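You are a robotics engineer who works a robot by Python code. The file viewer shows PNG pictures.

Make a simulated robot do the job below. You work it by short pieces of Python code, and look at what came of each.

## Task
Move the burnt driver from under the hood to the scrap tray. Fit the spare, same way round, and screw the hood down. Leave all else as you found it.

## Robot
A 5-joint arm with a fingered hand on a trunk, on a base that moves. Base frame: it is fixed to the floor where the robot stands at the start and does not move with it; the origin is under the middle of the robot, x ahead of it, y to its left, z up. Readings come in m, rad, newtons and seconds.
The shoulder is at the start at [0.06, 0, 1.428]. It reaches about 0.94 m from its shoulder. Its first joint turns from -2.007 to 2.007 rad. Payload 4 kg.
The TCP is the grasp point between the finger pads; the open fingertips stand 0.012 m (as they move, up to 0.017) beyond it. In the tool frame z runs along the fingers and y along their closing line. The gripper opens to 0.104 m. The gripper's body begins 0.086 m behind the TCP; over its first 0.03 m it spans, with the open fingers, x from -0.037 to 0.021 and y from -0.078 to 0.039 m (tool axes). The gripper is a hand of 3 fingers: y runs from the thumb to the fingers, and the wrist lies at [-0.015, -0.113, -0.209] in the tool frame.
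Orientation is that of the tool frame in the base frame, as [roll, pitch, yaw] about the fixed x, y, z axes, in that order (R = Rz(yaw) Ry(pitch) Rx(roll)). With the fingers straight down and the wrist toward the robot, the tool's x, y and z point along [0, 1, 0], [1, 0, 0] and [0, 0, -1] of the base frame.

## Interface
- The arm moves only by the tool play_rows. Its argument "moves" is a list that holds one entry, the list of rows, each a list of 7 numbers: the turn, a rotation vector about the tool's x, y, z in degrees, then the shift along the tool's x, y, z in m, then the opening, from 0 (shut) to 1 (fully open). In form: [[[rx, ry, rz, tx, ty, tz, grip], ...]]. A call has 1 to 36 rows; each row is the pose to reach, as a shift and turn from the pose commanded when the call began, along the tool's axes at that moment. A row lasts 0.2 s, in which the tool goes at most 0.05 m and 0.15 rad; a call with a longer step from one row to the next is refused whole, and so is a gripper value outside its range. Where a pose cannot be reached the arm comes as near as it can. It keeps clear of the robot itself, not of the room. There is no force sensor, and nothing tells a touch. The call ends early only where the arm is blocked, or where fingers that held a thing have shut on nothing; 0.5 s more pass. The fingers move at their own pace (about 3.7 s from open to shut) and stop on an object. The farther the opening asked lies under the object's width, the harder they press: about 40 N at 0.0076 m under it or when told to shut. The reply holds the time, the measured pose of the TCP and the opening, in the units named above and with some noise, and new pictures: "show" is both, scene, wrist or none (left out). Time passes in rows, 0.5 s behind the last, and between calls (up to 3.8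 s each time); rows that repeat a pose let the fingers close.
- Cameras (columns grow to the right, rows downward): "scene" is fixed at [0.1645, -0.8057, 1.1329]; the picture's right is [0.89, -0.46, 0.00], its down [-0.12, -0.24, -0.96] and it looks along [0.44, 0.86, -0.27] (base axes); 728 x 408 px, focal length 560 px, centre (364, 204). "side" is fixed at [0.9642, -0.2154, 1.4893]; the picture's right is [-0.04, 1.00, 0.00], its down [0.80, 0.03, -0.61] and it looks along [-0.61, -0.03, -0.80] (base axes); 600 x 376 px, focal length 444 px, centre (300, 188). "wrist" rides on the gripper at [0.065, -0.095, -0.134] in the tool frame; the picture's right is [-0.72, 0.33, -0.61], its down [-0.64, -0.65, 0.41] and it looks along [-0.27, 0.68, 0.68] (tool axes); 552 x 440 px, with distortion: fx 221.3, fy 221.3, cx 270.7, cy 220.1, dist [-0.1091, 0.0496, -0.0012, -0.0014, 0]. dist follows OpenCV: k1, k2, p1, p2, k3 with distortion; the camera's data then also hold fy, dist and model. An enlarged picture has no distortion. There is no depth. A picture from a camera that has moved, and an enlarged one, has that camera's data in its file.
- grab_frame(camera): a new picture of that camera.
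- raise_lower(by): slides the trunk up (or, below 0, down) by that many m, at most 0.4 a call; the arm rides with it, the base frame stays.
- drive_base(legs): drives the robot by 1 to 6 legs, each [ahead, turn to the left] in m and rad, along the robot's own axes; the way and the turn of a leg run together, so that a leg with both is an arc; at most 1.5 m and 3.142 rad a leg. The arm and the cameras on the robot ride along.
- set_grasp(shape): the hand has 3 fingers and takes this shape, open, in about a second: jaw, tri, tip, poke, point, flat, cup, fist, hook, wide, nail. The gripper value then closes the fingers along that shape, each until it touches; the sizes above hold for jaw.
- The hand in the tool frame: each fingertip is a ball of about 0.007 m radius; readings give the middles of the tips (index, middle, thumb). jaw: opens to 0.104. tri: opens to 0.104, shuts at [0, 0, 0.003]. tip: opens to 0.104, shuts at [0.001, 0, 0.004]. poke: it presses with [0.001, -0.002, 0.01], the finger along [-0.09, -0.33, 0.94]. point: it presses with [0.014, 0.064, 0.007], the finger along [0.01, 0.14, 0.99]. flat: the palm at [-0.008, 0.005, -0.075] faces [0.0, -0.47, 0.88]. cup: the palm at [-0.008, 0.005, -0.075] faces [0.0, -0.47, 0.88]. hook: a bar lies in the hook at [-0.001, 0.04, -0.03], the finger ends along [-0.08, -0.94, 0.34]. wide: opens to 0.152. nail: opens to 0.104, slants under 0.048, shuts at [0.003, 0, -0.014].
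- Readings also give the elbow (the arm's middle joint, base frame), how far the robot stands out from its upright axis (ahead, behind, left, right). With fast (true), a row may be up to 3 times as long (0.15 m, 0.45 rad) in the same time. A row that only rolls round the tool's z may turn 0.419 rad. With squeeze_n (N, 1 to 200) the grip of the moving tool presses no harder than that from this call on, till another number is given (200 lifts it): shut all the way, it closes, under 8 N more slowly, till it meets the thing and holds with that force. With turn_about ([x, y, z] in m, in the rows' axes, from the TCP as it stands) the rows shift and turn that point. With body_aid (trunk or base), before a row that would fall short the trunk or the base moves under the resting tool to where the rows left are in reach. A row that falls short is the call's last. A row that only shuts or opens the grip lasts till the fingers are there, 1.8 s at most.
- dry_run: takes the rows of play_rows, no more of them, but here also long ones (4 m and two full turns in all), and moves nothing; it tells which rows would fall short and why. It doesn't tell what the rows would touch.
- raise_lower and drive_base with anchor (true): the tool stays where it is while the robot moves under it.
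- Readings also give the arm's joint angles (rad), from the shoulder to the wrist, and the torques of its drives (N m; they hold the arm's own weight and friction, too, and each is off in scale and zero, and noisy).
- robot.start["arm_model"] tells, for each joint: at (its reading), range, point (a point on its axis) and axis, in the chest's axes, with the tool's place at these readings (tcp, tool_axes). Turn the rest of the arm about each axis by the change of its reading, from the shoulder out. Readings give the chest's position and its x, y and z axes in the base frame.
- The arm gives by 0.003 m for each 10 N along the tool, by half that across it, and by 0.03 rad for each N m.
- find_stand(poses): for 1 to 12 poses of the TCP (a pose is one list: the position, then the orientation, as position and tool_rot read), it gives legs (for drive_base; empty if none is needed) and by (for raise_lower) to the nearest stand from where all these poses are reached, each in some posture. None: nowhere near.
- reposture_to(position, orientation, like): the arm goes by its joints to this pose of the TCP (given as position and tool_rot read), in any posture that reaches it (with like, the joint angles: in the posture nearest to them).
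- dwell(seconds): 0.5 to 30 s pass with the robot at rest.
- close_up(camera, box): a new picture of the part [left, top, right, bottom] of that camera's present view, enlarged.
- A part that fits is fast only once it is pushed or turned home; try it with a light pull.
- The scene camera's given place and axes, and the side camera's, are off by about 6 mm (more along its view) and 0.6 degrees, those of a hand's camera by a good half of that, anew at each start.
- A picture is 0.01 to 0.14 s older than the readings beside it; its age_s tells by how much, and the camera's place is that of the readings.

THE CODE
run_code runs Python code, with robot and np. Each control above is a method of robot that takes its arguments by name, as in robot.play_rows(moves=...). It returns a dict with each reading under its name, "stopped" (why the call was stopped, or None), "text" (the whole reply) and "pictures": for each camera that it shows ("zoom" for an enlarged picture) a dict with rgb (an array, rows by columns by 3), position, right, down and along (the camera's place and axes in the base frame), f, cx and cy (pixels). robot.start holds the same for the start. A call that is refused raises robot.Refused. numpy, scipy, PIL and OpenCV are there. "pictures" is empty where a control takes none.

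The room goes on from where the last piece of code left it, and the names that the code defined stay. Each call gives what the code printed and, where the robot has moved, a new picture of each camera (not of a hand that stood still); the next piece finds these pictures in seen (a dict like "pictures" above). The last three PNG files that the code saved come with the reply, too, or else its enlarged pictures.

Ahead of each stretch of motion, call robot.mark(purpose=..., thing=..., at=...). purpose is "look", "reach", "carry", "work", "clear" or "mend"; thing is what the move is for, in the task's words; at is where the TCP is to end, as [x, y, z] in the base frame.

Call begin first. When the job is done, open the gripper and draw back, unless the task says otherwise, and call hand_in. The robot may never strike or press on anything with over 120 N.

Request:
begin()

```text
The code runs in /workdir/runs/start0.
time: 0.0
position: [0.3086, -0.1398, 0.9556]
tool_rot: [2.645, -0.041, 0.98]
opening: 0.1036
shape: jaw
fingertips: [[0.0058, 0.0581, 0.0031], [-0.0107, 0.0592, 0.004], [-0.0004, -0.059, 0.002]]
joint angles: [0.572, 1.714, 0.0, 2.295, 0.0, -2.011, 0.045]
joint torques: [0.38, -15.77, -0.49, 5.67, 0.37, -0.87, -0.13]
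elbow: [0.3384, -0.1822, 1.3424]
trunk travel left (down, up): [-0.941, 0.049]
robot x, y, heading: [-0.0022, -0.0017, 0.004]
stands out: [0.422, 0.286, 0.326, 0.326]
chest position: [0.0, -0.0001, 1.4281]
chest axes: [[1.0, 0.0, 0.0], [0.0, 1.0, 0.0], [0.0, 0.0, 1.0]]
at 0 s; pictures: scene, wrist, side
```

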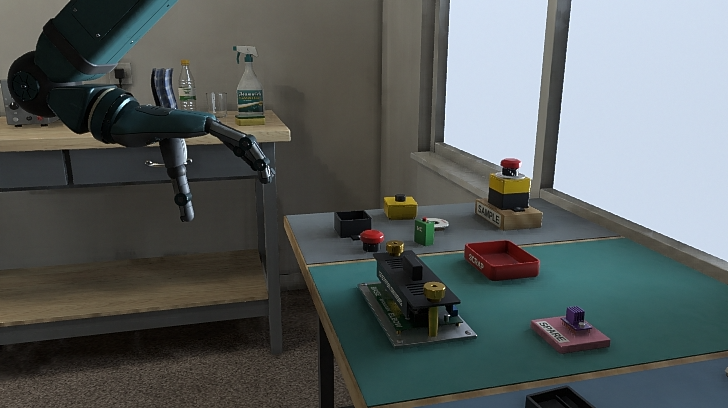

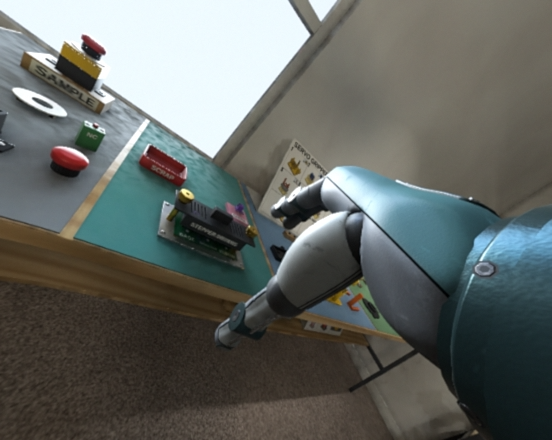

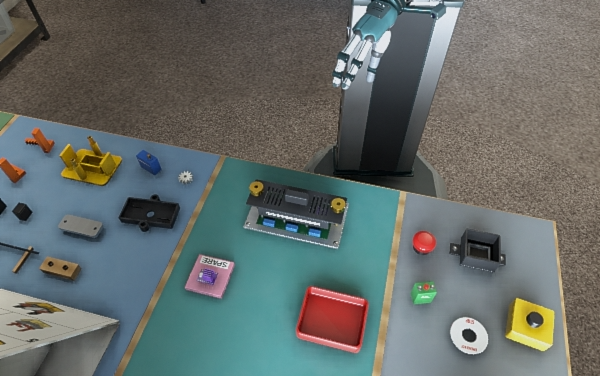

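```python
print(robot.start.keys())
print(robot.start['arm_model'])
print(robot.start['text'])
from PIL import Image
def zoom(cam, box, name):
    r=robot.close_up(camera=cam, box=box)
    p=r['pictures']['zoom']
    Image.fromarray(p['rgb']).save(name)
    print(p['rgb'].shape,{k:v for k,v in p.items() if k!='rgb'})
    return p
z1=zoom('side',[235,165,360,260],'z1.png')
z2=zoom('scene',[345,230,490,355],'z2.png')
z3=zoom('side',[175,245,250,305],'z3.png')
```

```text
dict_keys(['stopped', 'text', 'time', 'position', 'tool_rot', 'opening', 'shape', 'fingertips', 'joint angles', 'joint torques', 'elbow', 'trunk travel left (down, up)', 'robot x, y, heading', 'stands out', 'chest position', 'chest axes', 'pictures', 'arm_model'])
{'at': [0.57194, 1.71339, 0.0, 2.29546, 0.0, -2.0101, 0.04468], 'range': [[-1.95477, 1.95477], [-0.31416, 2.70526], [0.0, 0.0], [0.03491, 2.56563], [0.0, 0.0], [-2.00713, 2.00713], [-3.00197, 3.00197]], 'point': [[0.06, 0.0, -0.0999], [0.06, 0.0, 0.0001], [0.1447, -0.0546, -0.0144], [0.338, -0.179, -0.0852], [0.2855, -0.1452, -0.1871], [0.1309, -0.0457, -0.3431], [0.1845, -0.0802, -0.3721]], 'axis': [[0.0, 0.0, -1.0], [0.5413, 0.8408, 0.0], [0.0, 0.0, 0.0], [0.5413, 0.8408, 0.0], [0.0, 0.0, 0.0], [0.5413, 0.8408, 0.0], [0.765, -0.4924, -0.415]], 'slides': [False, False, False, False, False, False, False], 'tcp': [0.3079, -0.1398, -0.4723], 'tool_axes': [[0.5563, 0.83, 0.0406], [0.7195, -0.5055, 0.4761], [0.4157, -0.2357, -0.8785]]}
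time: 0.0
position: [0.3086, -0.1398, 0.9556]
tool_rot: [2.645, -0.041, 0.98]
opening: 0.1036
shape: jaw
fingertips: [[0.0058, 0.0581, 0.0031], [-0.0107, 0.0592, 0.004], [-0.0004, -0.059, 0.002]]
joint angles: [0.572, 1.714, 0.0, 2.295, 0.0, -2.011, 0.045]
joint torques: [0.38, -15.77, -0.49, 5.67, 0.37, -0.87, -0.13]
elbow: [0.3384, -0.1822, 1.3424]
trunk travel left (down, up): [-0.941, 0.049]
robot x, y, heading: [-0.0022, -0.0017, 0.004]
stands out: [0.422, 0.286, 0.326, 0.326]
chest position: [0.0, -0.0001, 1.4281]
chest axes: [[1.0, 0.0, 0.0], [0.0, 1.0, 0.0], [0.0, 0.0, 1.0]]
(376, 600, 3) {'position': array([ 0.9642, -0.2154,  1.4893]), 'right': array([-0.0412,  0.9991,  0.    ]), 'down': array([ 0.795 ,  0.0328, -0.6058]), 'along': array([-0.6053, -0.025 , -0.7956]), 'f': 1758.7, 'cx': 309.9, 'cy': 91.0, 'age_s': 0.058}
(408, 728, 3) {'position': array([ 0.1645, -0.8057,  1.1329]), 'right': array([ 0.8899, -0.4562,  0.    ]), 'down': array([-0.123 , -0.2399, -0.963 ]), 'along': array([ 0.4393,  0.857 , -0.2695]), 'f': 1829.4, 'cx': 189.4, 'cy': -84.9, 'age_s': 0.109}
(376, 600, 3) {'position': array([ 0.9642, -0.2154,  1.4893]), 'right': array([-0.0412,  0.9991,  0.    ]), 'down': array([ 0.795 ,  0.0328, -0.6058]), 'along': array([-0.6053, -0.025 , -0.7956]), 'f': 2784.7, 'cx': 848.3, 'cy': -357.2, 'age_s': 0.058}
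at 0 s; pictures: z1.png, z2.png, z3.png
```

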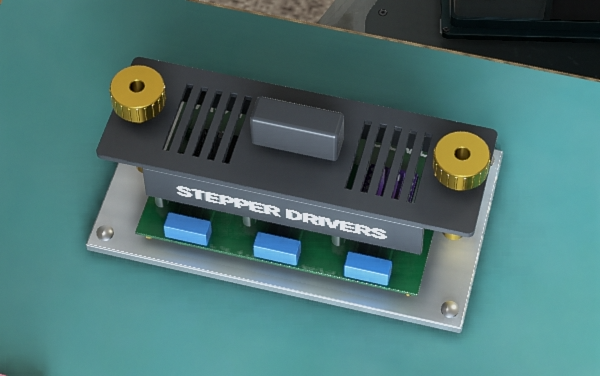

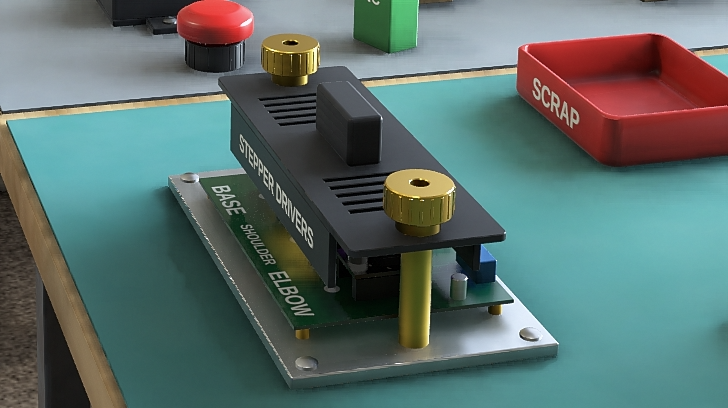

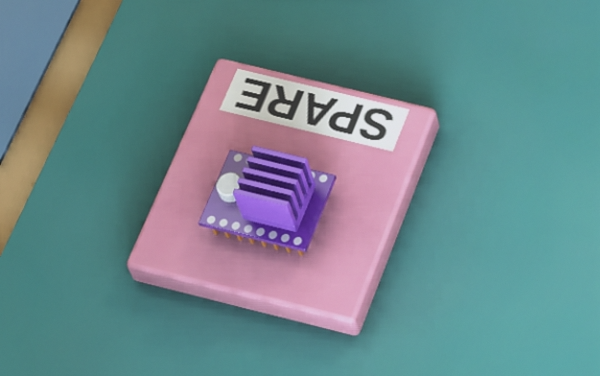

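```python
z4=zoom('scene',[395,272,500,345],'z4.png')
z5=zoom('scene',[360,232,470,295],'z5.png')
z6=zoom('scene',[520,295,630,360],'z6.png')
```

```text
(408, 728, 3) {'position': array([ 0.1645, -0.8057,  1.1329]), 'right': array([ 0.8899, -0.4562,  0.    ]), 'down': array([-0.123 , -0.2399, -0.963 ]), 'along': array([ 0.4393,  0.857 , -0.2695]), 'f': 3132.6, 'cx': -102.7, 'cy': -380.1, 'age_s': 0.109}
(408, 728, 3) {'position': array([ 0.1645, -0.8057,  1.1329]), 'right': array([ 0.8899, -0.4562,  0.    ]), 'down': array([-0.123 , -0.2399, -0.963 ]), 'along': array([ 0.4393,  0.857 , -0.2695]), 'f': 3629.8, 'cx': 33.7, 'cy': -181.3, 'age_s': 0.109}
(408, 728, 3) {'position': array([ 0.1645, -0.8057,  1.1329]), 'right': array([ 0.8899, -0.4562,  0.    ]), 'down': array([-0.123 , -0.2399, -0.963 ]), 'along': array([ 0.4393,  0.857 , -0.2695]), 'f': 3518.1, 'cx': -960.4, 'cy': -571.2, 'age_s': 0.109}
at 0 s; pictures: z4.png, z5.png, z6.png
```

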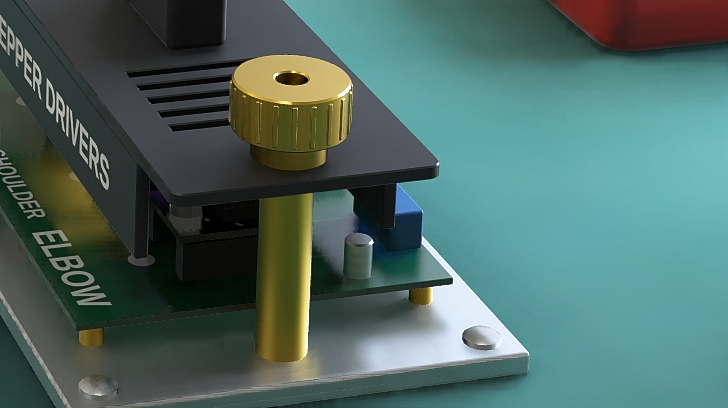

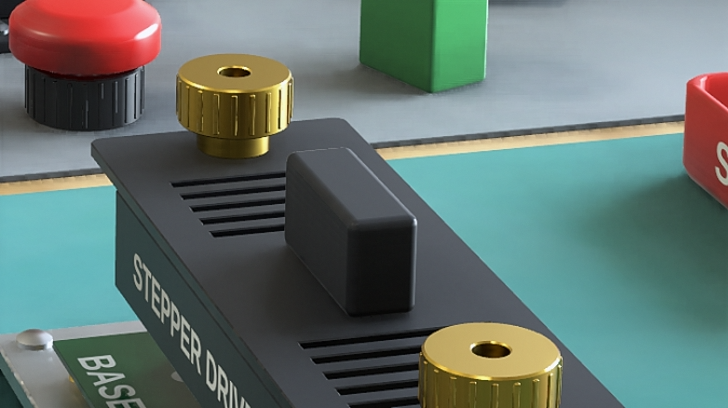

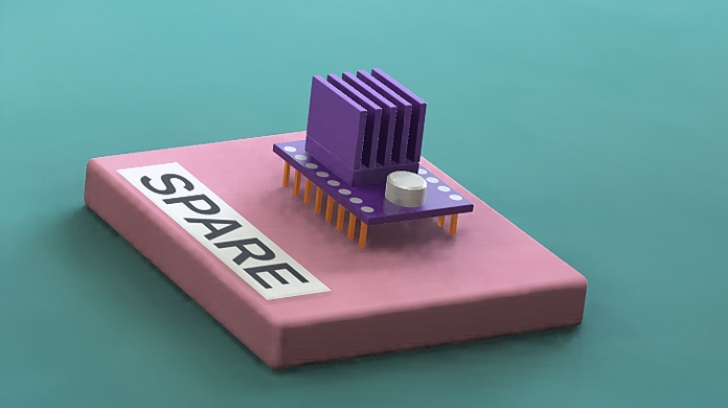

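```python
import cv2
from scipy.spatial.transform import Rotation as Rot
from scipy.optimize import least_squares
np.set_printoptions(precision=4,suppress=True,linewidth=160)
def ray(p,u,v):
    if 'dist' in p and p['dist'] is not None:
        K=np.array([[p['f'],0,p['cx']],[0,p.get('fy',p['f']),p['cy']],[0,0,1]])
        x,y=cv2.undistortPoints(np.array([[[u,v]]],float),K,np.array(p['dist'],float))[0,0]
    else:
        x,y=(u-p['cx'])/p['f'],(v-p['cy'])/p['f']
    d=np.array(p['along'])+x*np.array(p['right'])+y*np.array(p['down'])
    return np.array(p['position'],float),d/np.linalg.norm(d)
def tri(*obs):
    A=np.zeros((3,3));b=np.zeros(3);rs=[]
    for p,u,v in obs:
        o,d=ray(p,u,v);M=np.eye(3)-np.outer(d,d);A+=M;b+=M@o;rs.append((o,M))
    X=np.linalg.solve(A,b)
    return X,[round(float(np.linalg.norm(M@(X-o))),4) for o,M in rs]
def onz(p,u,v,z):
    o,d=ray(p,u,v);return o+d*(z-o[2])/d[2]
def proj(p,X):
    d=np.array(X)-p['position'];zz=d@p['along']
    return np.array([p['cx']+p['f']*(d@p['right'])/zz,p['cy']+p['f']*(d@p['down'])/zz]).T
print('nutR',tri((z1,137,86),(z4,292,77)))
print('nutL',tri((z1,462,153),(z5,234,71)))
print('rivet far R',tri((z1,105,232),(z4,482,335)))
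print('plate corner far R',tri((z1,86,245),(z4,529,353)))
print('hood far R',tri((z1,96,154),(z4,441,162)))
print('hood near R',tri((z1,135,55),(z4,172,196)))
print('hood near L',tri((z1,498,130),(z5,89,140)))
print('hood far L',tri((z1,474,234),(z5,343,117)))
print('spare trimmer',tri((z3,228,184),(z6,406,180)))
print('spare pcb far R',tri((z3,199,223),(z6,474,204)))
print('spare pcb near L',tri((z3,336,175),(z6,273,143)))
print('foam near R',tri((z3,219,58),(z6,275,323)))
print('foam far R',tri((z3,127,264),(z6,588,279)))
print('foam near L',tri((z3,438,108),(z6,85,160)))
z7=zoom('side',[285,275,385,365],'z7.png')
z8=zoom('side',[320,0,420,100],'z8.png')
z9=zoom('scene',[150,120,300,230],'z9.png')
```

```text
nutR (array([ 0.5013, -0.3144,  0.8735]), [0.0055, 0.0055])
nutL (array([ 0.5327, -0.1716,  0.875 ]), [0.0052, 0.0052])
rivet far R (array([ 0.5395, -0.3306,  0.8135]), [0.0062, 0.0062])
plate corner far R (array([ 0.5456, -0.3387,  0.8116]), [0.0061, 0.0061])
hood far R (array([ 0.5263, -0.3316,  0.8563]), [0.0057, 0.0057])
hood near R (array([ 0.4701, -0.3196,  0.8561]), [0.0053, 0.0053])
hood near L (array([ 0.5072, -0.1541,  0.8579]), [0.005, 0.005])
hood far L (array([ 0.5629, -0.1663,  0.858 ]), [0.0059, 0.0059])
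spare trimmer (array([ 0.6487, -0.3955,  0.8276]), [0.007, 0.007])
spare pcb far R (array([ 0.6583, -0.4025,  0.8237]), [0.0074, 0.0074])
spare pcb near L (array([ 0.6437, -0.3685,  0.8242]), [0.0071, 0.0071])
foam near R (array([ 0.6057, -0.4074,  0.8158]), [0.0067, 0.0067])
foam far R (array([ 0.6666, -0.4215,  0.8156]), [0.0075, 0.0075])
foam near L (array([ 0.6192, -0.3457,  0.8162]), [0.0071, 0.0071])
(376, 600, 3) {'position': array([ 0.9642, -0.2154,  1.4893]), 'right': array([-0.0412,  0.9991,  0.    ]), 'down': array([ 0.795 ,  0.0328, -0.6058]), 'along': array([-0.6053, -0.025 , -0.7956]), 'f': 1856.4, 'cx': 153.8, 'cy': -363.5, 'age_s': 0.058}
(376, 600, 3) {'position': array([ 0.9642, -0.2154,  1.4893]), 'right': array([-0.0412,  0.9991,  0.    ]), 'down': array([ 0.795 ,  0.0328, -0.6058]), 'along': array([-0.6053, -0.025 , -0.7956]), 'f': 1670.8, 'cx': 36.8, 'cy': 706.9, 'age_s': 0.058}
(408, 728, 3) {'position': array([ 0.1645, -0.8057,  1.1329]), 'right': array([ 0.8899, -0.4562,  0.    ]), 'down': array([-0.123 , -0.2399, -0.963 ]), 'along': array([ 0.4393,  0.857 , -0.2695]), 'f': 2078.9, 'cx': 879.6, 'cy': 311.6, 'age_s': 0.109}
at 0 s; pictures: z7.png, z8.png, z9.png
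```

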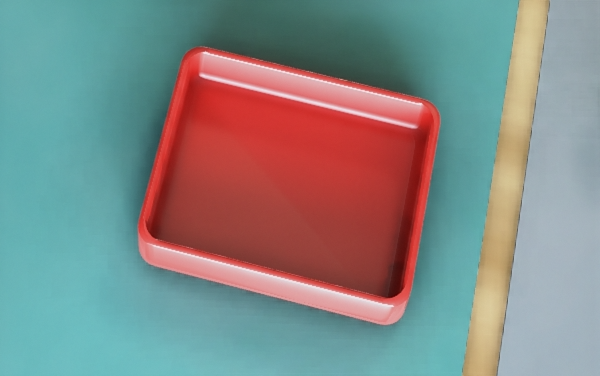

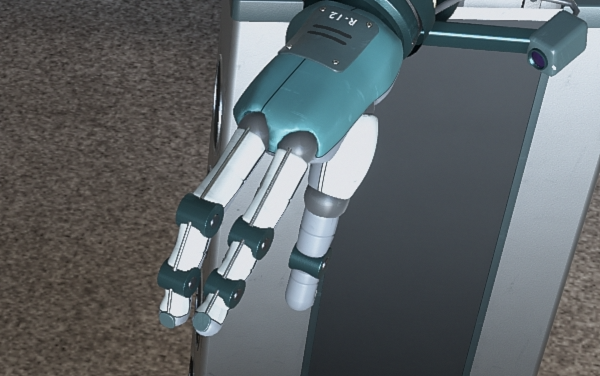

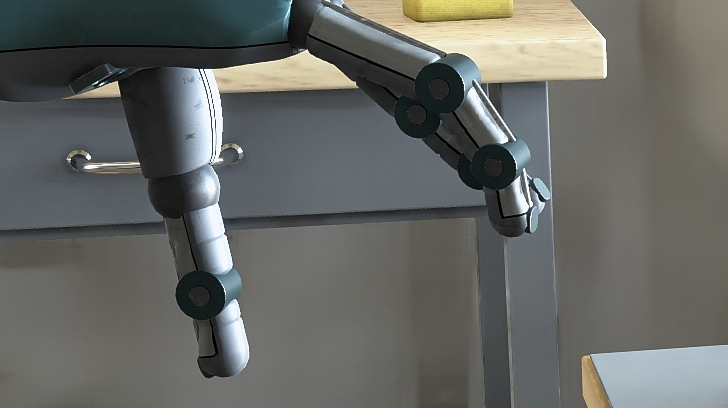

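```python
S=robot.start
def pose(r):
    return np.array(r['position']),Rot.from_euler('xyz',r['tool_rot']).as_matrix()
p0,R0=pose(S)
tips=p0+np.array(S['fingertips'])@R0.T
print(tips)
print(proj(z8,tips));print(proj(z9,tips))
print({k:v for k,v in S['pictures']['wrist'].items() if k!='rgb'})
w1=zoom('wrist',[145,170,275,280],'w1.png')
w2=zoom('wrist',[0,20,200,200],'w2.png')
w3=zoom('wrist',[190,170,400,360],'w3.png')
print(proj(w3,tips))
```

```text
[[ 0.3549 -0.1651  0.9808]
 [ 0.3469 -0.1796  0.9798]
 [ 0.2668 -0.1108  0.9257]]
[[199.8359 328.9329]
 [168.2732 318.3521]
 [293.3931 303.3614]]
[[500.6509 217.1717]
 [489.9309 231.8709]
 [204.796  371.8984]]
{'position': array([ 0.2209, -0.0064,  1.0313]), 'right': array([-0.4204, -0.6169,  0.6654]), 'down': array([-0.6585, -0.2971, -0.6914]), 'along': array([ 0.6242, -0.7289, -0.2814]), 'f': 221.3, 'cx': 270.7, 'cy': 220.1, 'fy': 221.3, 'dist': array([-0.1091,  0.0496, -0.0012, -0.0014,  0.    ]), 'model': 'radial', 'age_s': 0.021}
(443, 552, 3) {'position': array([ 0.2209, -0.0064,  1.0313]), 'right': array([-0.4204, -0.6169,  0.6654]), 'down': array([-0.6585, -0.2971, -0.6914]), 'along': array([ 0.6242, -0.7289, -0.2814]), 'f': 859.9, 'cx': 520.6, 'cy': 200.7, 'age_s': 0.021}
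(443, 552, 3) {'position': array([ 0.2209, -0.0064,  1.0313]), 'right': array([-0.4204, -0.6169,  0.6654]), 'down': array([-0.6585, -0.2971, -0.6914]), 'along': array([ 0.6242, -0.7289, -0.2814]), 'f': 511.6, 'cx': 684.4, 'cy': 489.6, 'age_s': 0.021}
(443, 552, 3) {'position': array([ 0.2209, -0.0064,  1.0313]), 'right': array([-0.4204, -0.6169,  0.6654]), 'down': array([-0.6585, -0.2971, -0.6914]), 'along': array([ 0.6242, -0.7289, -0.2814]), 'f': 487.3, 'cx': 217.2, 'cy': 114.5, 'age_s': 0.021}
[[235.3447 100.4534]
 [260.7756 123.5466]
 [126.0166 382.0153]]
at 0 s; pictures: w1.png, w2.png, w3.png
```

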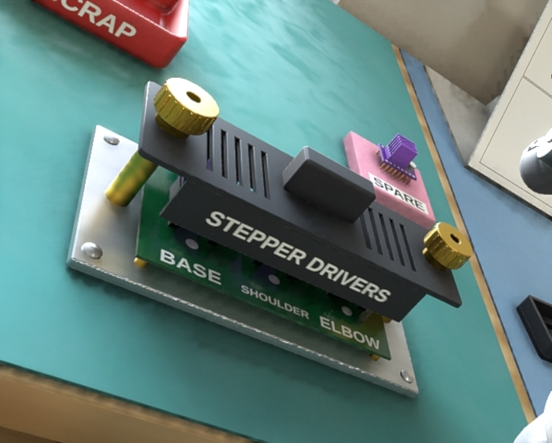

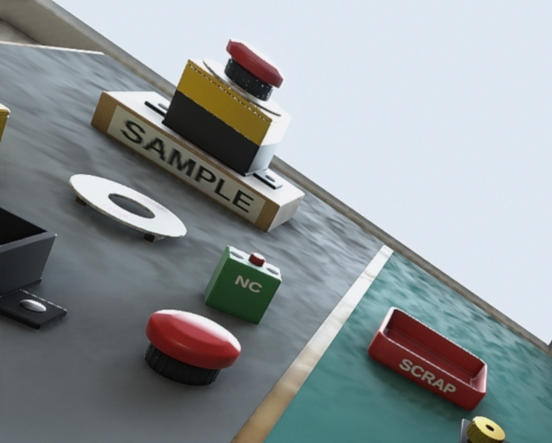

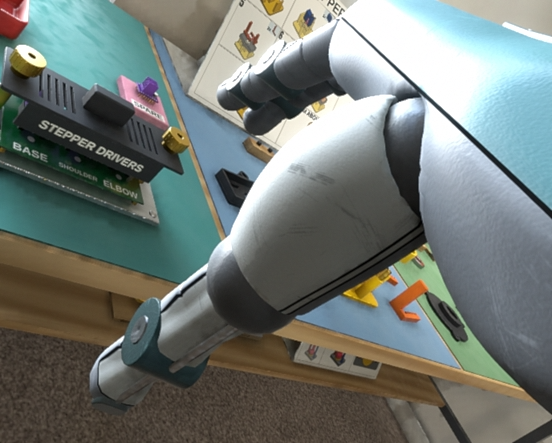

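```python
a1=zoom('side',[400,220,560,360],'a1.png')
a2=zoom('scene',[330,185,460,258],'a2.png')
a3=zoom('side',[280,0,480,210],'a3.png')
```

```text
(376, 600, 3) {'position': array([ 0.9642, -0.2154,  1.4893]), 'right': array([-0.0412,  0.9991,  0.    ]), 'down': array([ 0.795 ,  0.0328, -0.6058]), 'along': array([-0.6053, -0.025 , -0.7956]), 'f': 1193.4, 'cx': -183.4, 'cy': -85.9, 'age_s': 0.058}
(408, 728, 3) {'position': array([ 0.1645, -0.8057,  1.1329]), 'right': array([ 0.8899, -0.4562,  0.    ]), 'down': array([-0.123 , -0.2399, -0.963 ]), 'along': array([ 0.4393,  0.857 , -0.2695]), 'f': 3132.6, 'cx': 190.7, 'cy': 106.2, 'age_s': 0.109}
(376, 600, 3) {'position': array([ 0.9642, -0.2154,  1.4893]), 'right': array([-0.0412,  0.9991,  0.    ]), 'down': array([ 0.795 ,  0.0328, -0.6058]), 'along': array([-0.6053, -0.025 , -0.7956]), 'f': 795.6, 'cx': 156.8, 'cy': 336.6, 'age_s': 0.058}
at 0 s; pictures: a1.png, a2.png, a3.png
```

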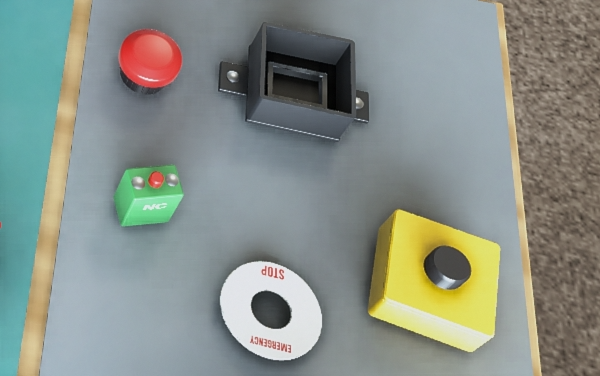

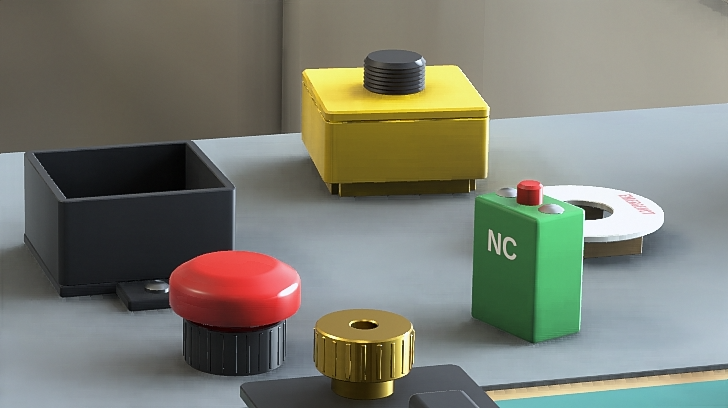

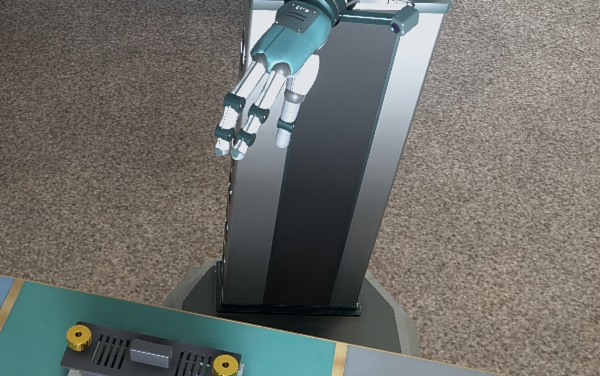

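```python
b1=zoom('side',[220,175,320,238],'b1.png')
b2=zoom('side',[275,190,375,253],'b2.png')
b3=zoom('scene',[405,298,470,335],'b3.png')
```

```text
(376, 600, 3) {'position': array([ 0.9642, -0.2154,  1.4893]), 'right': array([-0.0412,  0.9991,  0.    ]), 'down': array([ 0.795 ,  0.0328, -0.6058]), 'along': array([-0.6053, -0.025 , -0.7956]), 'f': 2652.1, 'cx': 479.0, 'cy': 77.6, 'age_s': 0.058}
(376, 600, 3) {'position': array([ 0.9642, -0.2154,  1.4893]), 'right': array([-0.0412,  0.9991,  0.    ]), 'down': array([ 0.795 ,  0.0328, -0.6058]), 'along': array([-0.6053, -0.025 , -0.7956]), 'f': 2652.1, 'cx': 150.8, 'cy': -11.9, 'age_s': 0.058}
(408, 728, 3) {'position': array([ 0.1645, -0.8057,  1.1329]), 'right': array([ 0.8899, -0.4562,  0.    ]), 'down': array([-0.123 , -0.2399, -0.963 ]), 'along': array([ 0.4393,  0.857 , -0.2695]), 'f': 6180.5, 'cx': -446.5, 'cy': -1036.5, 'age_s': 0.109}
at 0 s; pictures: b1.png, b2.png, b3.png
```

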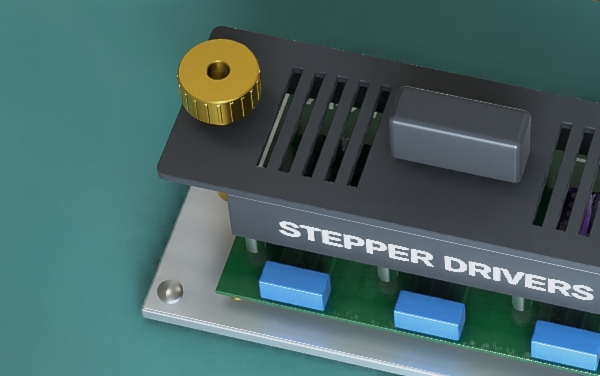

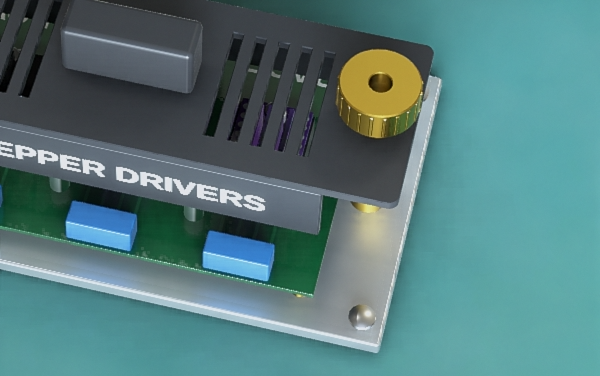

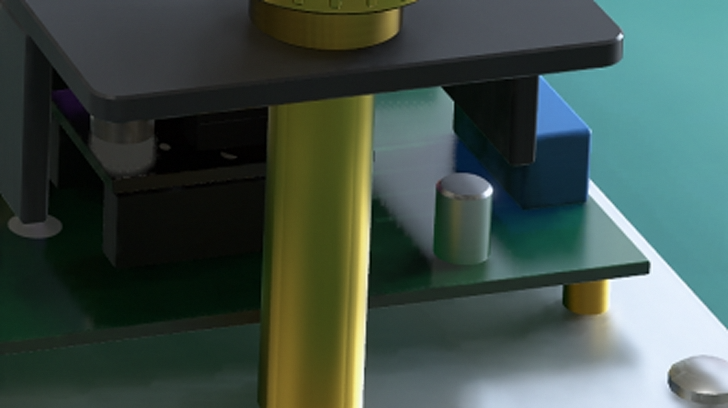

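```python
OBS=[]   # (cam, pic, name, u, v, sigma)
KNOWN={} # name->(xyz,sigma)
def ob(cam,p,sig=1.5,**kw):
    q={k:v for k,v in p.items() if k!='rgb'}
    for n,(u,v) in kw.items(): OBS.append((cam,q,n,u,v,sig))
ob('side',b1,nutR=(218.5,69.5),rivFR=(170,291),plFR=(141,309),hFR=(156,174),hNR=(214,25))
ob('side',b2,nutL=(380,82),rivFL=(362,316),plFL=(379,346),hFL=(399,204),hNL=(436,46))
ob('scene',z4,nutR=(292,77.5),rivFR=(482,335),plFR=(529,353),hFR=(441,162),hNR=(172,196),rivNR=(98,385))
ob('scene',z5,nutL=(234.5,71.5),hNL=(89,140),hFL=(343,117),rivNL=(34,339),nutR=(491,350))
ob('scene',z2,plNR=(289,378),plNL=(167,177))
ob('wrist',w1,nutL=(194,96),nutR=(453,239),rivNL=(92,250),rivFL=(112,140),rivNR=(406,376),plNL=(67,261),plFL=(96,125),plNR=(420,394),hNL=(138,152),hFL=(148,81),hNR=(463,305))
ob('side',a1,btn=(156,178),rivB=(233,75),yel=(450,264),disk=(271,309),mush=(150,53))
ob('scene',a2,btn=(530,183),rivB=(157,285),yel=(394.5,57),disk=(586,209),mush=(235,268))
ob('wrist',w2,btn=(259,256),rivB=(33,305),disk=(130,206))
ob('side',z3,trim=(228,184),foNR=(219,58),foFR=(127,264),foNL=(438,108))
ob('scene',z6,trim=(406,180),foNR=(275,323),foFR=(588,279),foNL=(85,160))
ob('side',z8,2.5,t0i=(208,321),t0m=(175,313),t0t=(301,296))
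ob('scene',z9,2.5,t0t=(228,355),t0m=(509,217))
ob('wrist',w3,2.5,t0i=(232,94),t0m=(259,119))
ob('wrist',w3,5,t0t=(118,378))
for n,t in zip(['t0i','t0m','t0t'],tips): KNOWN[n]=(t,0.001)
LEVEL=[['nutR','nutL'],['rivFR','rivFL','rivNR','rivNL'],['plFR','plFL','plNR','plNL'],['hFR','hFL','hNR','hNL'],['foNR','foFR','foNL']]
CAMS=['scene','side','wrist']
CAL={c:np.zeros(6) for c in CAMS}
def fix(cam,p,c=None):
    c=CAL[cam] if c is None else c
    M=np.array([p['right'],p['down'],p['along']]).T
    q=dict(p);q['position']=p['position']+M@c[:3]
    M2=M@Rot.from_rotvec(c[3:]).as_matrix()
    q['right'],q['down'],q['along']=M2.T
    return q
PT={}
def BA(verbose=True):
    names=sorted({o[2] for o in OBS})
    X0=[]
    for n in names:
        if n in KNOWN: X0.append(KNOWN[n][0])
        elif n in PT: X0.append(PT[n])
        else: X0.append(tri(*[(fix(o[0],o[1]),o[3],o[4]) for o in OBS if o[2]==n])[0])
    ix={n:i for i,n in enumerate(names)}
    def f(x):
        C={c:x[6*i:6*i+6] for i,c in enumerate(CAMS)};X=x[18:].reshape(-1,3);r=[];cache={}
        for cam,p,n,u,v,s in OBS:
            if id(p) not in cache: cache[id(p)]=fix(cam,p,C[cam])
            r+=list((proj(cache[id(p)],X[ix[n]])-[u,v])/s)
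        for c in CAMS:
            k=0.55 if c=='wrist' else 1
            r+=list(C[c][:3]/(k*np.array([.005,.005,.009])))+list(C[c][3:]/(k*0.009))
        for n,(P,s) in KNOWN.items():
            if n in ix: r+=list((X[ix[n]]-P)/s)
        for L in LEVEL:
            zz=np.array([X[ix[n],2] for n in L]);r+=list((zz-zz.mean())/0.0002)
        return np.array(r)
    x0=np.concatenate([CAL[c] for c in CAMS]+[np.ravel(X0)])
    s=least_squares(f,x0,loss='soft_l1',x_scale=0.001)
    for i,c in enumerate(CAMS): CAL[c]=s.x[6*i:6*i+6]
    sd=np.sqrt(np.diag(np.linalg.inv(s.jac.T@s.jac)))[18:].reshape(-1,3)
    for n in names: PT[n]=s.x[18:].reshape(-1,3)[ix[n]]
    if verbose:
        print(CAL)
        for n in names: print(n,PT[n],sd[ix[n]])
        r=f(s.x)
        for i,o in enumerate(OBS):
            if np.abs(r[2*i:2*i+2]).max()>1.5: print('res',o[0],o[2],r[2*i:2*i+2]*o[5])
BA()
```

```text
{'scene': array([-0.0009,  0.0034,  0.0042, -0.0015, -0.0099, -0.0027]), 'side': array([-0.0027,  0.001 , -0.0028, -0.0037, -0.002 ,  0.0014]), 'wrist': array([ 0.0018,  0.0012, -0.0001, -0.0044, -0.0031,  0.001 ])}
btn [ 0.664  -0.0353  0.8483] [0.0029 0.0019 0.0015]
disk [0.7274 0.029  0.8128] [0.0035 0.0023 0.0018]
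foFR [ 0.6652 -0.4213  0.8115] [0.0029 0.0028 0.0016]
foNL [ 0.6167 -0.3461  0.8114] [0.0025 0.0022 0.0016]
foNR [ 0.6037 -0.4077  0.8115] [0.0024 0.0025 0.0016]
hFL [ 0.5584 -0.1661  0.8511] [0.002  0.0014 0.0013]
hFR [ 0.5229 -0.3328  0.8511] [0.0019 0.0019 0.0013]
hNL [ 0.5023 -0.1539  0.8511] [0.0017 0.0012 0.0013]
hNR [ 0.4665 -0.3214  0.8511] [0.0015 0.0017 0.0013]
mush [ 0.5696 -0.0228  0.8314] [0.0024 0.002  0.0016]
nutL [ 0.528  -0.1718  0.8683] [0.0018 0.0012 0.0012]
nutR [ 0.4972 -0.316   0.8682] [0.0017 0.0017 0.0012]
plFL [ 0.5794 -0.1687  0.807 ] [0.0022 0.0015 0.0015]
plFR [ 0.5424 -0.3398  0.8069] [0.002  0.002  0.0015]
plNL [ 0.4816 -0.1467  0.8069] [0.0017 0.0013 0.0015]
plNR [ 0.445  -0.3187  0.807 ] [0.0015 0.0018 0.0015]
rivB [0.5717 0.0343 0.8084] [0.0024 0.002  0.0016]
rivFL [ 0.5701 -0.174   0.8084] [0.0021 0.0015 0.0015]
rivFR [ 0.5366 -0.3315  0.8084] [0.002  0.002  0.0015]
rivNL [ 0.4884 -0.1559  0.8084] [0.0016 0.0012 0.0015]
rivNR [ 0.4548 -0.3135  0.8084] [0.0015 0.0017 0.0015]
t0i [ 0.3551 -0.165   0.9809] [0.0009 0.0008 0.0008]
t0m [ 0.3466 -0.1797  0.9797] [0.0008 0.0008 0.0008]
t0t [ 0.2671 -0.1105  0.9258] [0.0009 0.0009 0.0008]
trim [ 0.6468 -0.3954  0.8232] [0.0027 0.0026 0.0016]
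yel [0.7078 0.1218 0.8453] [0.0034 0.0029 0.0017]
at 0 s; pictures: none, as the robot has not moved
```

```python
F=lambda p,c:fix(c,p)
Z4,Z5,Z6,Z2=[fix('scene',p) for p in (z4,z5,z6,z2)];Z1,Z3,B1,B2,Z7=[fix('side',p) for p in (z1,z3,b1,b2,z7)]
def onvert(p,u,v,P):
    # nearest point of the ray to a vertical line through P: gives lateral offset and height
    o,d=ray(p,u,v);n=np.array([P[0]-o[0],P[1]-o[1],0]);n/=np.linalg.norm(n)
    X=o+d*((P-o)@n)/(d@n);return (X-P)@np.array([n[1],-n[0],0]),X[2]
nR=PT['nutR'];nL=PT['nutL']
print('nut rim',onvert(Z4,231,81,nR),onvert(Z4,353,81,nR),onvert(Z4,230,122,nR),onvert(Z4,351,122,nR))
print('neck',onvert(Z4,250,154,nR),onvert(Z4,327,154,nR),'hole',onvert(Z4,274,77,nR),onvert(Z4,309,77,nR))
print('post',onvert(Z4,255,350,nR),onvert(Z4,308,350,nR))
print('handle', tri((B1,389,119),(Z5,419,217)), tri((B1,400,85),(Z5,349,224)), tri((B1,532,111),(Z5,286,153)), tri((B1,523,146),(Z5,348,147)))
print('sink top', tri((Z3,236,190),(Z6,427,102)),tri((Z3,252,146),(Z6,364,110)),tri((Z3,307,157),(Z6,313,76)),tri((Z3,290,203),(Z6,378,68)))
print('pcb',tri((Z3,199,223),(Z6,474,204)),tri((Z3,336,175),(Z6,273,143)),tri((Z3,229,150),(Z6,366,219)))
print('foam bottom',onvert(Z6,273,371,PT['foNR']),'plate bottom',onvert(Z4,528,374,PT['plFR']))
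SD=fix('side',S['pictures']['side']);SC=fix('scene',S['pictures']['scene'])
for uv in [(0,112),(225,156),(405,192),(555,221),(568,375),(125,375),(375,375)]: print(uv,onz(SD,*uv,0.803))
print('tray',[onz(Z7,*uv,0.826) for uv in [(190,44),(442,103),(402,310),(138,240)]])
print('column',[onz(SD,*uv,z) for uv in [(336,170),(411,173)] for z in (0.25,0.3,0.35)])
```

```text
nut rim (np.float64(-0.01216708958584114), np.float64(0.8667671797155716)) (np.float64(0.01224047512446906), np.float64(0.8682389822351649)) (np.float64(-0.012111164427843336), np.float64(0.8577385269262463)) (np.float64(0.012189729866955237), np.float64(0.8592545583293462))
neck (np.float64(-0.007861741851715481), np.float64(0.8509126240157046)) (np.float64(0.007650296077235474), np.float64(0.8519057692349827)) hole (np.float64(-0.0035611115714492925), np.float64(0.8681618544627734)) (np.float64(0.0034388017770514163), np.float64(0.8685825390922752))
post (np.float64(-0.005494580200252478), np.float64(0.8067035234890492)) (np.float64(0.0053835967638742235), np.float64(0.8075115439017809))
handle (array([ 0.5151, -0.2644,  0.8711]), [0.0001, 0.0001]) (array([ 0.5019, -0.2616,  0.8708]), [0.0004, 0.0004]) (array([ 0.5102, -0.2231,  0.8707]), [0.0002, 0.0002]) (array([ 0.523 , -0.2254,  0.8706]), [0.0003, 0.0003])
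sink top (array([ 0.6546, -0.3905,  0.8352]), [0.0006, 0.0006]) (array([ 0.6418, -0.3882,  0.8353]), [0.0002, 0.0002]) (array([ 0.6443, -0.3735,  0.8351]), [0.0002, 0.0002]) (array([ 0.6576, -0.3761,  0.835 ]), [0.0006, 0.0006])
pcb (array([ 0.6565, -0.4023,  0.8195]), [0.0001, 0.0001]) (array([ 0.6415, -0.3686,  0.8196]), [0.0001, 0.0001]) (array([ 0.635 , -0.3979,  0.8194]), [0.0003, 0.0003])
foam bottom (np.float64(0.0004372735155394684), np.float64(0.802302910464125)) plate bottom (np.float64(1.9821930302243425e-05), np.float64(0.802170276266607))
(0, 112) [ 0.2613 -0.9194  0.803 ]
(225, 156) [ 0.3713 -0.3984  0.803 ]
(405, 192) [ 0.4491 -0.0387  0.803 ]
(555, 221) [0.5048 0.2293 0.803 ]
(568, 375) [0.7762 0.1668 0.803 ]
(125, 375) [ 0.8027 -0.4845  0.803 ]
(375, 375) [ 0.7878 -0.1166  0.803 ]
tray [array([ 0.6608, -0.2183,  0.826 ]), array([ 0.6809, -0.1227,  0.826 ]), array([ 0.7585, -0.1407,  0.826 ]), array([ 0.7375, -0.2348,  0.826 ])]
column [array([-0.0565, -0.1333,  0.25  ]), array([-0.0153, -0.1367,  0.3   ]), array([ 0.026 , -0.1401,  0.35  ]), array([-0.0531,  0.1355,  0.25  ]), array([-0.012 ,  0.1212,  0.3   ]), array([0.0291, 0.107 , 0.35  ])]
at 0 s; pictures: none, as the robot has not moved
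```

```python
r=robot.grab_frame(camera='scene');print(r['text'],r.keys())
robot.mark(purpose='reach',thing='right thumb nut of the hood',at=[0.497,-0.316,0.863])
r=robot.set_grasp(shape='tip');print(r['text']);last=r
c1=zoom('scene',[150,110,300,230],'c1.png')
c2=zoom('side',[320,0,420,100],'c2.png')
```

```text
taken dict_keys(['stopped', 'text', 'taken', 'pictures'])
time: 0.9
position: [0.3086, -0.1398, 0.9556]
tool_rot: [2.645, -0.041, 0.98]
opening: 0.0986
shape: tip
fingertips: [[0.0011, 0.0576, 0.0032], [-0.0097, -0.0026, -0.0421], [-0.0004, -0.059, 0.002]]
joint angles: [0.572, 1.714, 0.0, 2.295, 0.0, -2.011, 0.045]
joint torques: [0.32, -15.93, -0.52, 5.83, 0.37, -0.81, -0.14]
elbow: [0.3384, -0.1822, 1.3424]
trunk travel left (down, up): [-0.941, 0.049]
robot x, y, heading: [-0.0022, -0.0017, 0.004]
stands out: [0.422, 0.286, 0.326, 0.326]
chest position: [0.0, -0.0001, 1.4281]
chest axes: [[1.0, 0.0, 0.0], [0.0, 1.0, 0.0], [0.0, 0.0, 1.0]]
(408, 728, 3) {'position': array([ 0.1645, -0.8057,  1.1329]), 'right': array([ 0.8899, -0.4562,  0.    ]), 'down': array([-0.123 , -0.2399, -0.963 ]), 'along': array([ 0.4393,  0.857 , -0.2695]), 'f': 1905.7, 'cx': 836.6, 'cy': 319.6, 'age_s': 0.079}
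(376, 600, 3) {'position': array([ 0.9642, -0.2154,  1.4893]), 'right': array([-0.0412,  0.9991,  0.    ]), 'down': array([ 0.795 ,  0.0328, -0.6058]), 'along': array([-0.6053, -0.025 , -0.7956]), 'f': 1670.8, 'cx': 36.8, 'cy': 706.9, 'age_s': 0.095}
at 1 s; pictures: scene, wrist, side, c1.png, c2.png
```

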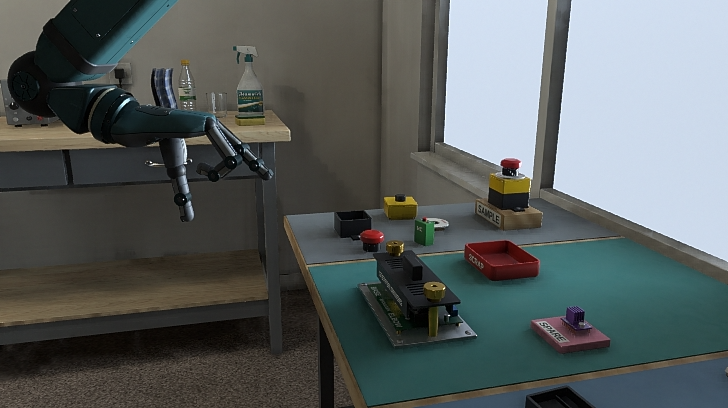

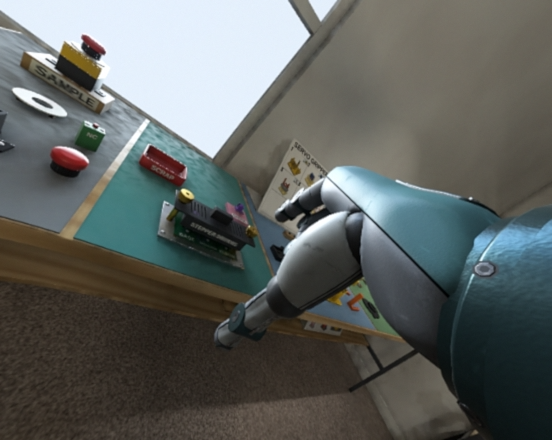

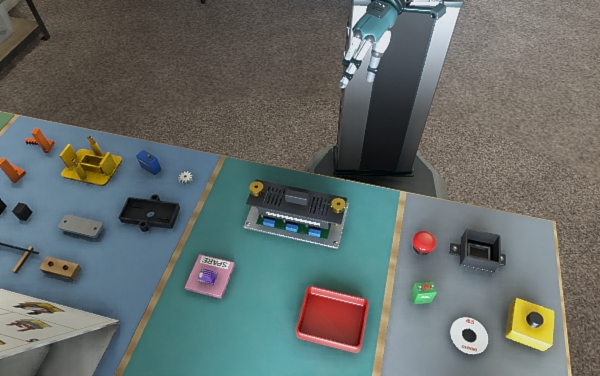

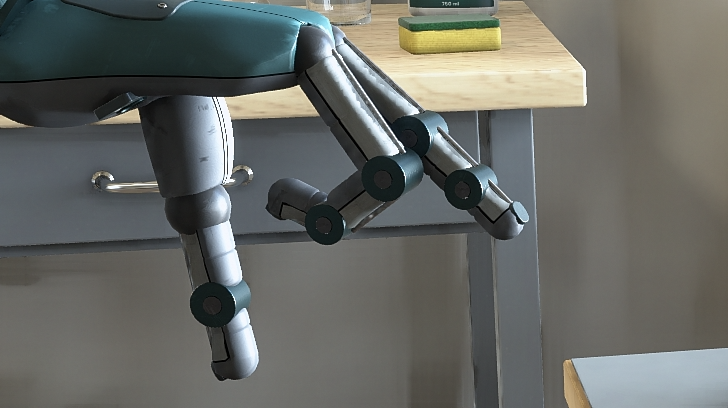

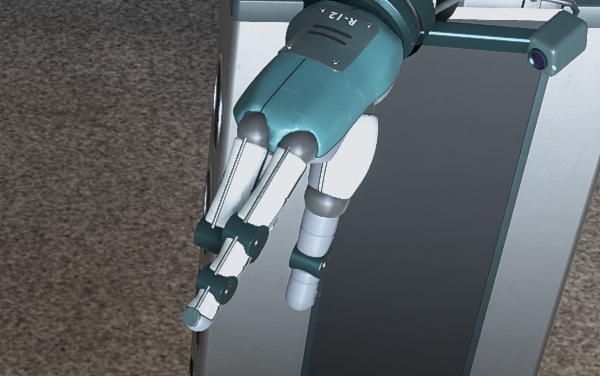

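```python
from scipy.optimize import brentq
C1,C2=fix('scene',c1),fix('side',c2)
X,_=tri((C1,383,179),(C2,196,232));print('PIP outer face in tool',R0.T@(X-p0),_)
def ontoolx(p,u,v,x,P,R):
    o,d=ray(p,u,v);o=R.T@(o-P);d=R.T@d;return o+d*(x-o[0])/d[0]
print('DIP',ontoolx(C1,323,225,-0.02,p0,R0))
AM=S['arm_model']
TA=np.array(AM['tool_axes']).T
A_T=TA.T@np.array(AM['axis'][6]);A_T/=np.linalg.norm(A_T)
W_T=TA.T@(np.array(AM['point'][5])-AM['tcp']);print(A_T,W_T)
def FK(q,r=None):
    P=np.array(AM['tcp']);R=TA.copy()
    for i in range(6,-1,-1):
        ax=np.array(AM['axis'][i])
        if not ax.any(): continue
        M=Rot.from_rotvec(ax/np.linalg.norm(ax)*(q[i]-AM['at'][i])).as_matrix();c=np.array(AM['point'][i])
        P=c+M@(P-c);R=M@R
    if r is not None:
        M=np.array(r['chest axes']).T;P=M@P+r['chest position'];R=M@R
    return P,R
RD=np.array([[0,1,0],[1,0,0],[0,0,-1.]]).T
SH=np.array([0.06,-0.0001])
PC=np.array([0.0005,-0.0005,0.003])  # pinch centre in tool
def Rof(psi,phi,gam=0):
    return Rot.from_euler('ZYX',[psi,gam,phi],degrees=True).as_matrix()@RD
def resid(P,R):
    W=P+R@W_T;a=R@A_T;d=W[:2]-SH;d/=np.linalg.norm(d);return d[0]*a[1]-d[1]*a[0]
def pz(C,psi=None,phi=None,gam=0,pc=None):
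    """reachable tool pose with the pinch centre at C; give yaw of closing line (psi) or the lean about it (phi)"""
    pc=PC if pc is None else pc;C=np.array(C,float)
    az=np.degrees(np.arctan2(C[1]-SH[1],C[0]-SH[0]))
    g=lambda ps,ph:resid(C-Rof(ps,ph,gam)@pc,Rof(ps,ph,gam))
    if phi is None: phi=brentq(lambda x:g(psi,x),-80,80)
    else: psi=brentq(lambda x:g(x,phi),az-80,az+80)
    R=Rof(psi,phi,gam);return C-R@pc,R
def angs(R): 
    a=Rot.from_matrix(R@RD.T).as_euler('ZYX',degrees=True);return np.array([a[0],a[2],a[1]])  # psi,phi,gam
def azi(C): return np.degrees(np.arctan2(C[1]-SH[1],C[0]-SH[0]))
CP,CR=FK(AM['at'],S);CR=Rot.from_matrix(CR).as_matrix();CG=1.0
print(CP,angs(CR),angs(R0),resid(CP,CR))
def torows(path,P=None,R=None):
    P=CP if P is None else P;R=CR if R is None else R
    return [[*map(float,Rot.from_matrix(R.T@r).as_rotvec(degrees=True)),*map(float,R.T@(p-P)),float(g)] for p,r,g in path]
def state(r):
    P,R=pose(r);t=np.array(r['fingertips'])
    print('t',r['time'],'stop',r['stopped'],'open',r['opening'],'pinch',P+R@(t[0]+t[2])/2,'angs',angs(R).round(1),'err mm',((P-CP)*1000).round(1),'deg',Rot.from_matrix(R@CR.T).as_rotvec(degrees=True).round(2))
    print('   tips',t[0],t[2],'q',r['joint angles'],'tau',r['joint torques'])
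LOG=[]
def play(path,**kw):
    global CP,CR,CG,last
    for i in range(0,len(path),36):
        part=path[i:i+36]
        r=robot.play_rows(moves=[torows(part)],**kw);last=r
        CP,CR,CG=part[-1];LOG.append((CP,CR,CG,{k:v for k,v in r.items() if k!='pictures'}));state(r)
        if r['stopped']: print(r['text']);raise RuntimeError('stopped')
    return r
def cur():
    a=angs(CR);return np.r_[CP+CR@PC,a[1],a[2],CG]   # x,y,z,phi,gam,grip
def mk(s): return (*pz(s[:3],phi=s[3],gam=s[4]),s[5])
def route(*wps,step=0.035,ang=0.12,blend=0.02,start=None):
    """smooth path through (x,y,z,phi,gam,grip) waypoints, corners rounded, eased at both ends"""
    W=[cur() if start is None else np.array(start,float)]+[np.array(w,float) for w in wps]
    D=[W[0]]
    for i in range(1,len(W)-1):
        a,b,c=W[i-1],W[i],W[i+1]
        ka=min(0.45,blend/max(1e-6,np.linalg.norm((a-b)[:3])));kc=min(0.45,blend/max(1e-6,np.linalg.norm((c-b)[:3])))
        u,v=b+(a-b)*ka,b+(c-b)*kc
        D+=list(np.linspace(D[-1],u,12)[1:])+[(1-t)**2*u+2*t*(1-t)*b+t*t*v for t in np.linspace(0,1,9)[1:]]
    D+=list(np.linspace(D[-1],W[-1],12)[1:]);D=np.array(D)
    Q=[mk(s) for s in D]
    c=np.r_[0,np.cumsum([max(1e-9,np.linalg.norm(a[0]-b[0])/step,Rot.from_matrix(a[1].T@b[1]).magnitude()/ang,abs(a[2]-b[2])/0.06) for a,b in zip(Q,Q[1:])])]
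    n=max(1,int(np.ceil(c[-1]+(1 if c[-1]>1.5 else 0))));w=np.ones(n)
    if c[-1]>1.5: w[0]=w[-1]=0.5
    ts=np.cumsum(w)/w.sum()*c[-1]
    return [mk([np.interp(t,c,D[:,k]) for k in range(6)]) for t in ts]
for ph in (-45,-40,-35,-30,0,30,35,40,45):
    P,R=pz(nR,phi=ph);print(ph,angs(R)[0]-azi(nR),'cam',P+R@[0.065,-0.095,-0.134],'wrist',P+R@W_T)
```

```text
PIP outer face in tool [-0.0226  0.0383 -0.0299] [0.0014, 0.0014]
DIP [-0.02    0.0088 -0.0273]
[0.     0.6018 0.7987] [-0.0151 -0.1134 -0.2093]
[ 0.3079 -0.1399  0.9558] [-35.0915   2.6446 -28.4325] [-35.1225   2.6714 -28.4266] 0.0005485573844096203
-45 45.745152541081794 cam [ 0.3797 -0.1919  0.9194] wrist [ 0.3621 -0.1984  1.0293]
-40 42.74276016331178 cam [ 0.3869 -0.1909  0.9316] wrist [ 0.3702 -0.206   1.0408]
-35 39.224094678090424 cam [ 0.3952 -0.1904  0.9434] wrist [ 0.3781 -0.2139  1.051 ]
-30 35.13230963885156 cam [ 0.4043 -0.1905  0.9546] wrist [ 0.3855 -0.222   1.0598]
0 -1.661085420646721 cam [ 0.4616 -0.2073  1.0052] wrist [ 0.3982 -0.2597  1.0804]
30 -37.531433731865185 cam [ 0.4581 -0.2291  1.0191] wrist [ 0.3503 -0.2421  1.0442]
35 -41.3914351360417 cam [ 0.4513 -0.2295  1.0174] wrist [ 0.3411 -0.2356  1.0331]
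40 -44.680908878869225 cam [ 0.4436 -0.2292  1.0146] wrist [ 0.3323 -0.2291  1.0207]
45 -47.46009070505196 cam [ 0.4353 -0.2281  1.0106] wrist [ 0.3241 -0.2227  1.0072]
at 1 s; pictures: none, as the robot has not moved
```

```python
path=route([nR[0]-0.01,nR[1]+0.008,0.92,33,0,0.40],[nR[0],nR[1],0.888,36,0,0.36],blend=0.03)
print(len(path));d=robot.dry_run(moves=[torows(path)]);print(d['text'])
```

```text
12
every row is in reach
fingertips at the last pose, as now bent (base frame): [[0.51, -0.373, 0.888], [0.463, -0.321, 0.919], [0.484, -0.259, 0.889]]
at 1 s; pictures: scene, wrist, side
```

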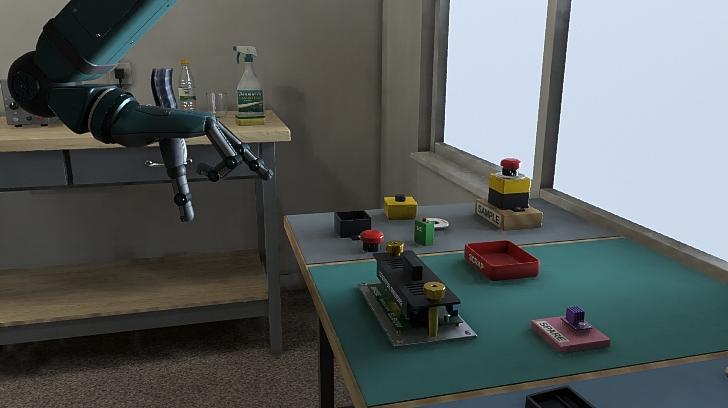

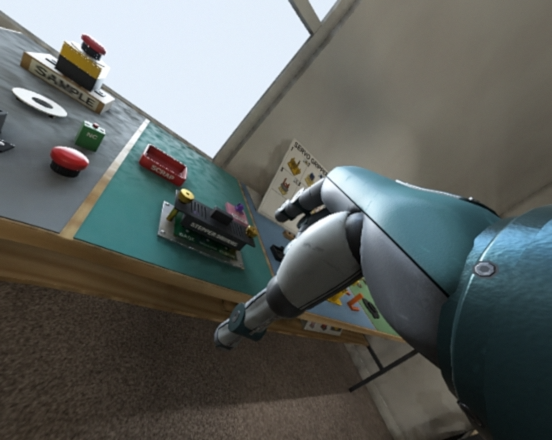

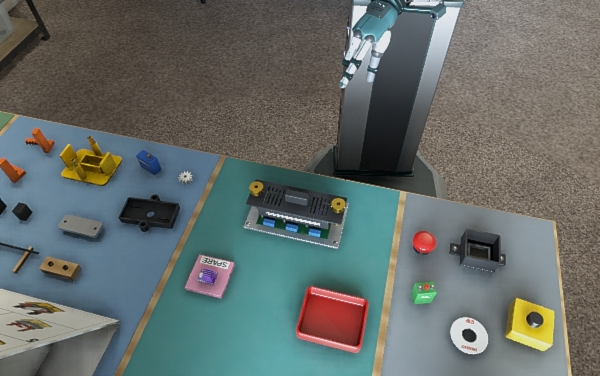

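```python
r=play(path)
def zat(cam,X,w,name):
    """enlarge around the 3D point X, w pixels wide"""
    p=fix(cam,robot.grab_frame(camera=cam)['pictures'][cam])
    H,Wd=p['rgb'].shape[:2]
    if cam=='wrist':
        d=np.array(X)-p['position'];v=np.array([[d@p['right'],d@p['down'],d@p['along']]])
        u=cv2.projectPoints(v,np.zeros(3),np.zeros(3),np.array([[p['f'],0,p['cx']],[0,p['fy'],p['cy']],[0,0,1]]),p['dist'])[0].ravel()
    else: u=proj(p,X)
    h=w*H/Wd
    l=min(max(0,u[0]-w/2),Wd-w);t=min(max(0,u[1]-h/2),H-h)
    q=robot.close_up(camera=cam,box=[int(l),int(t),int(l+w),int(t+h)])['pictures']['zoom']
    if name: Image.fromarray(q['rgb']).save(name)
    return q
def tipsof(r):
    P,R=pose(r);return P+np.array(r['fingertips'])@R.T
T=tipsof(last);print(T)
d1=zat('scene',nR+[0,0,0.01],120,'d1.png');d2=zat('side',nR+[0,0,0.01],100,'d2.png');d3=zat('wrist',nR+[0,0,0.0],130,'d3.png')
for c,p in (('scene',d1),('side',d2),('wrist',d3)): print(c,proj(fix(c,p),T),proj(fix(c,p),nR))
print(FK(last['joint angles'],last)[0],last['position'],CP,last['chest position'])
```

```text
t 3.8 stop None open 0.0301 pinch [ 0.4974 -0.3129  0.8896] angs [-77.8  36.1   0.1] err mm [ 0.7  1.4 -0. ] deg [ 0.14 -0.07  0.12]
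   tips [0.0023 0.0125 0.0022] [ 0.0004 -0.0172  0.0011] q [0.695, 1.52, 0.0, 1.658, 0.0, -0.904, 0.88] tau [0.93, -24.4, -0.57, 0.5, 0.38, -0.81, -0.26]
[[ 0.5016 -0.3272  0.8897]
 [ 0.4603 -0.3208  0.924 ]
 [ 0.4932 -0.2986  0.8895]]
scene [[425.5401 164.0887]
 [216.6989  10.2701]
 [301.7582 120.2139]] [367.3517 254.993 ]
side [[261.0236 176.6642]
 [287.9194 -10.8185]
 [363.21   157.1151]] [307.4105 211.1575]
wrist [[294.6625 111.2631]
 [506.4622 124.8337]
 [249.3557 238.0772]] [278.4901 217.8072]
[ 0.4968 -0.3161  0.8919] [0.4959, -0.3156, 0.8901] [ 0.4952 -0.317   0.8901] [0.0001, 0.0, 1.4282]
at 4 s; pictures: scene, wrist, side, d1.png, d2.png, d3.png
```

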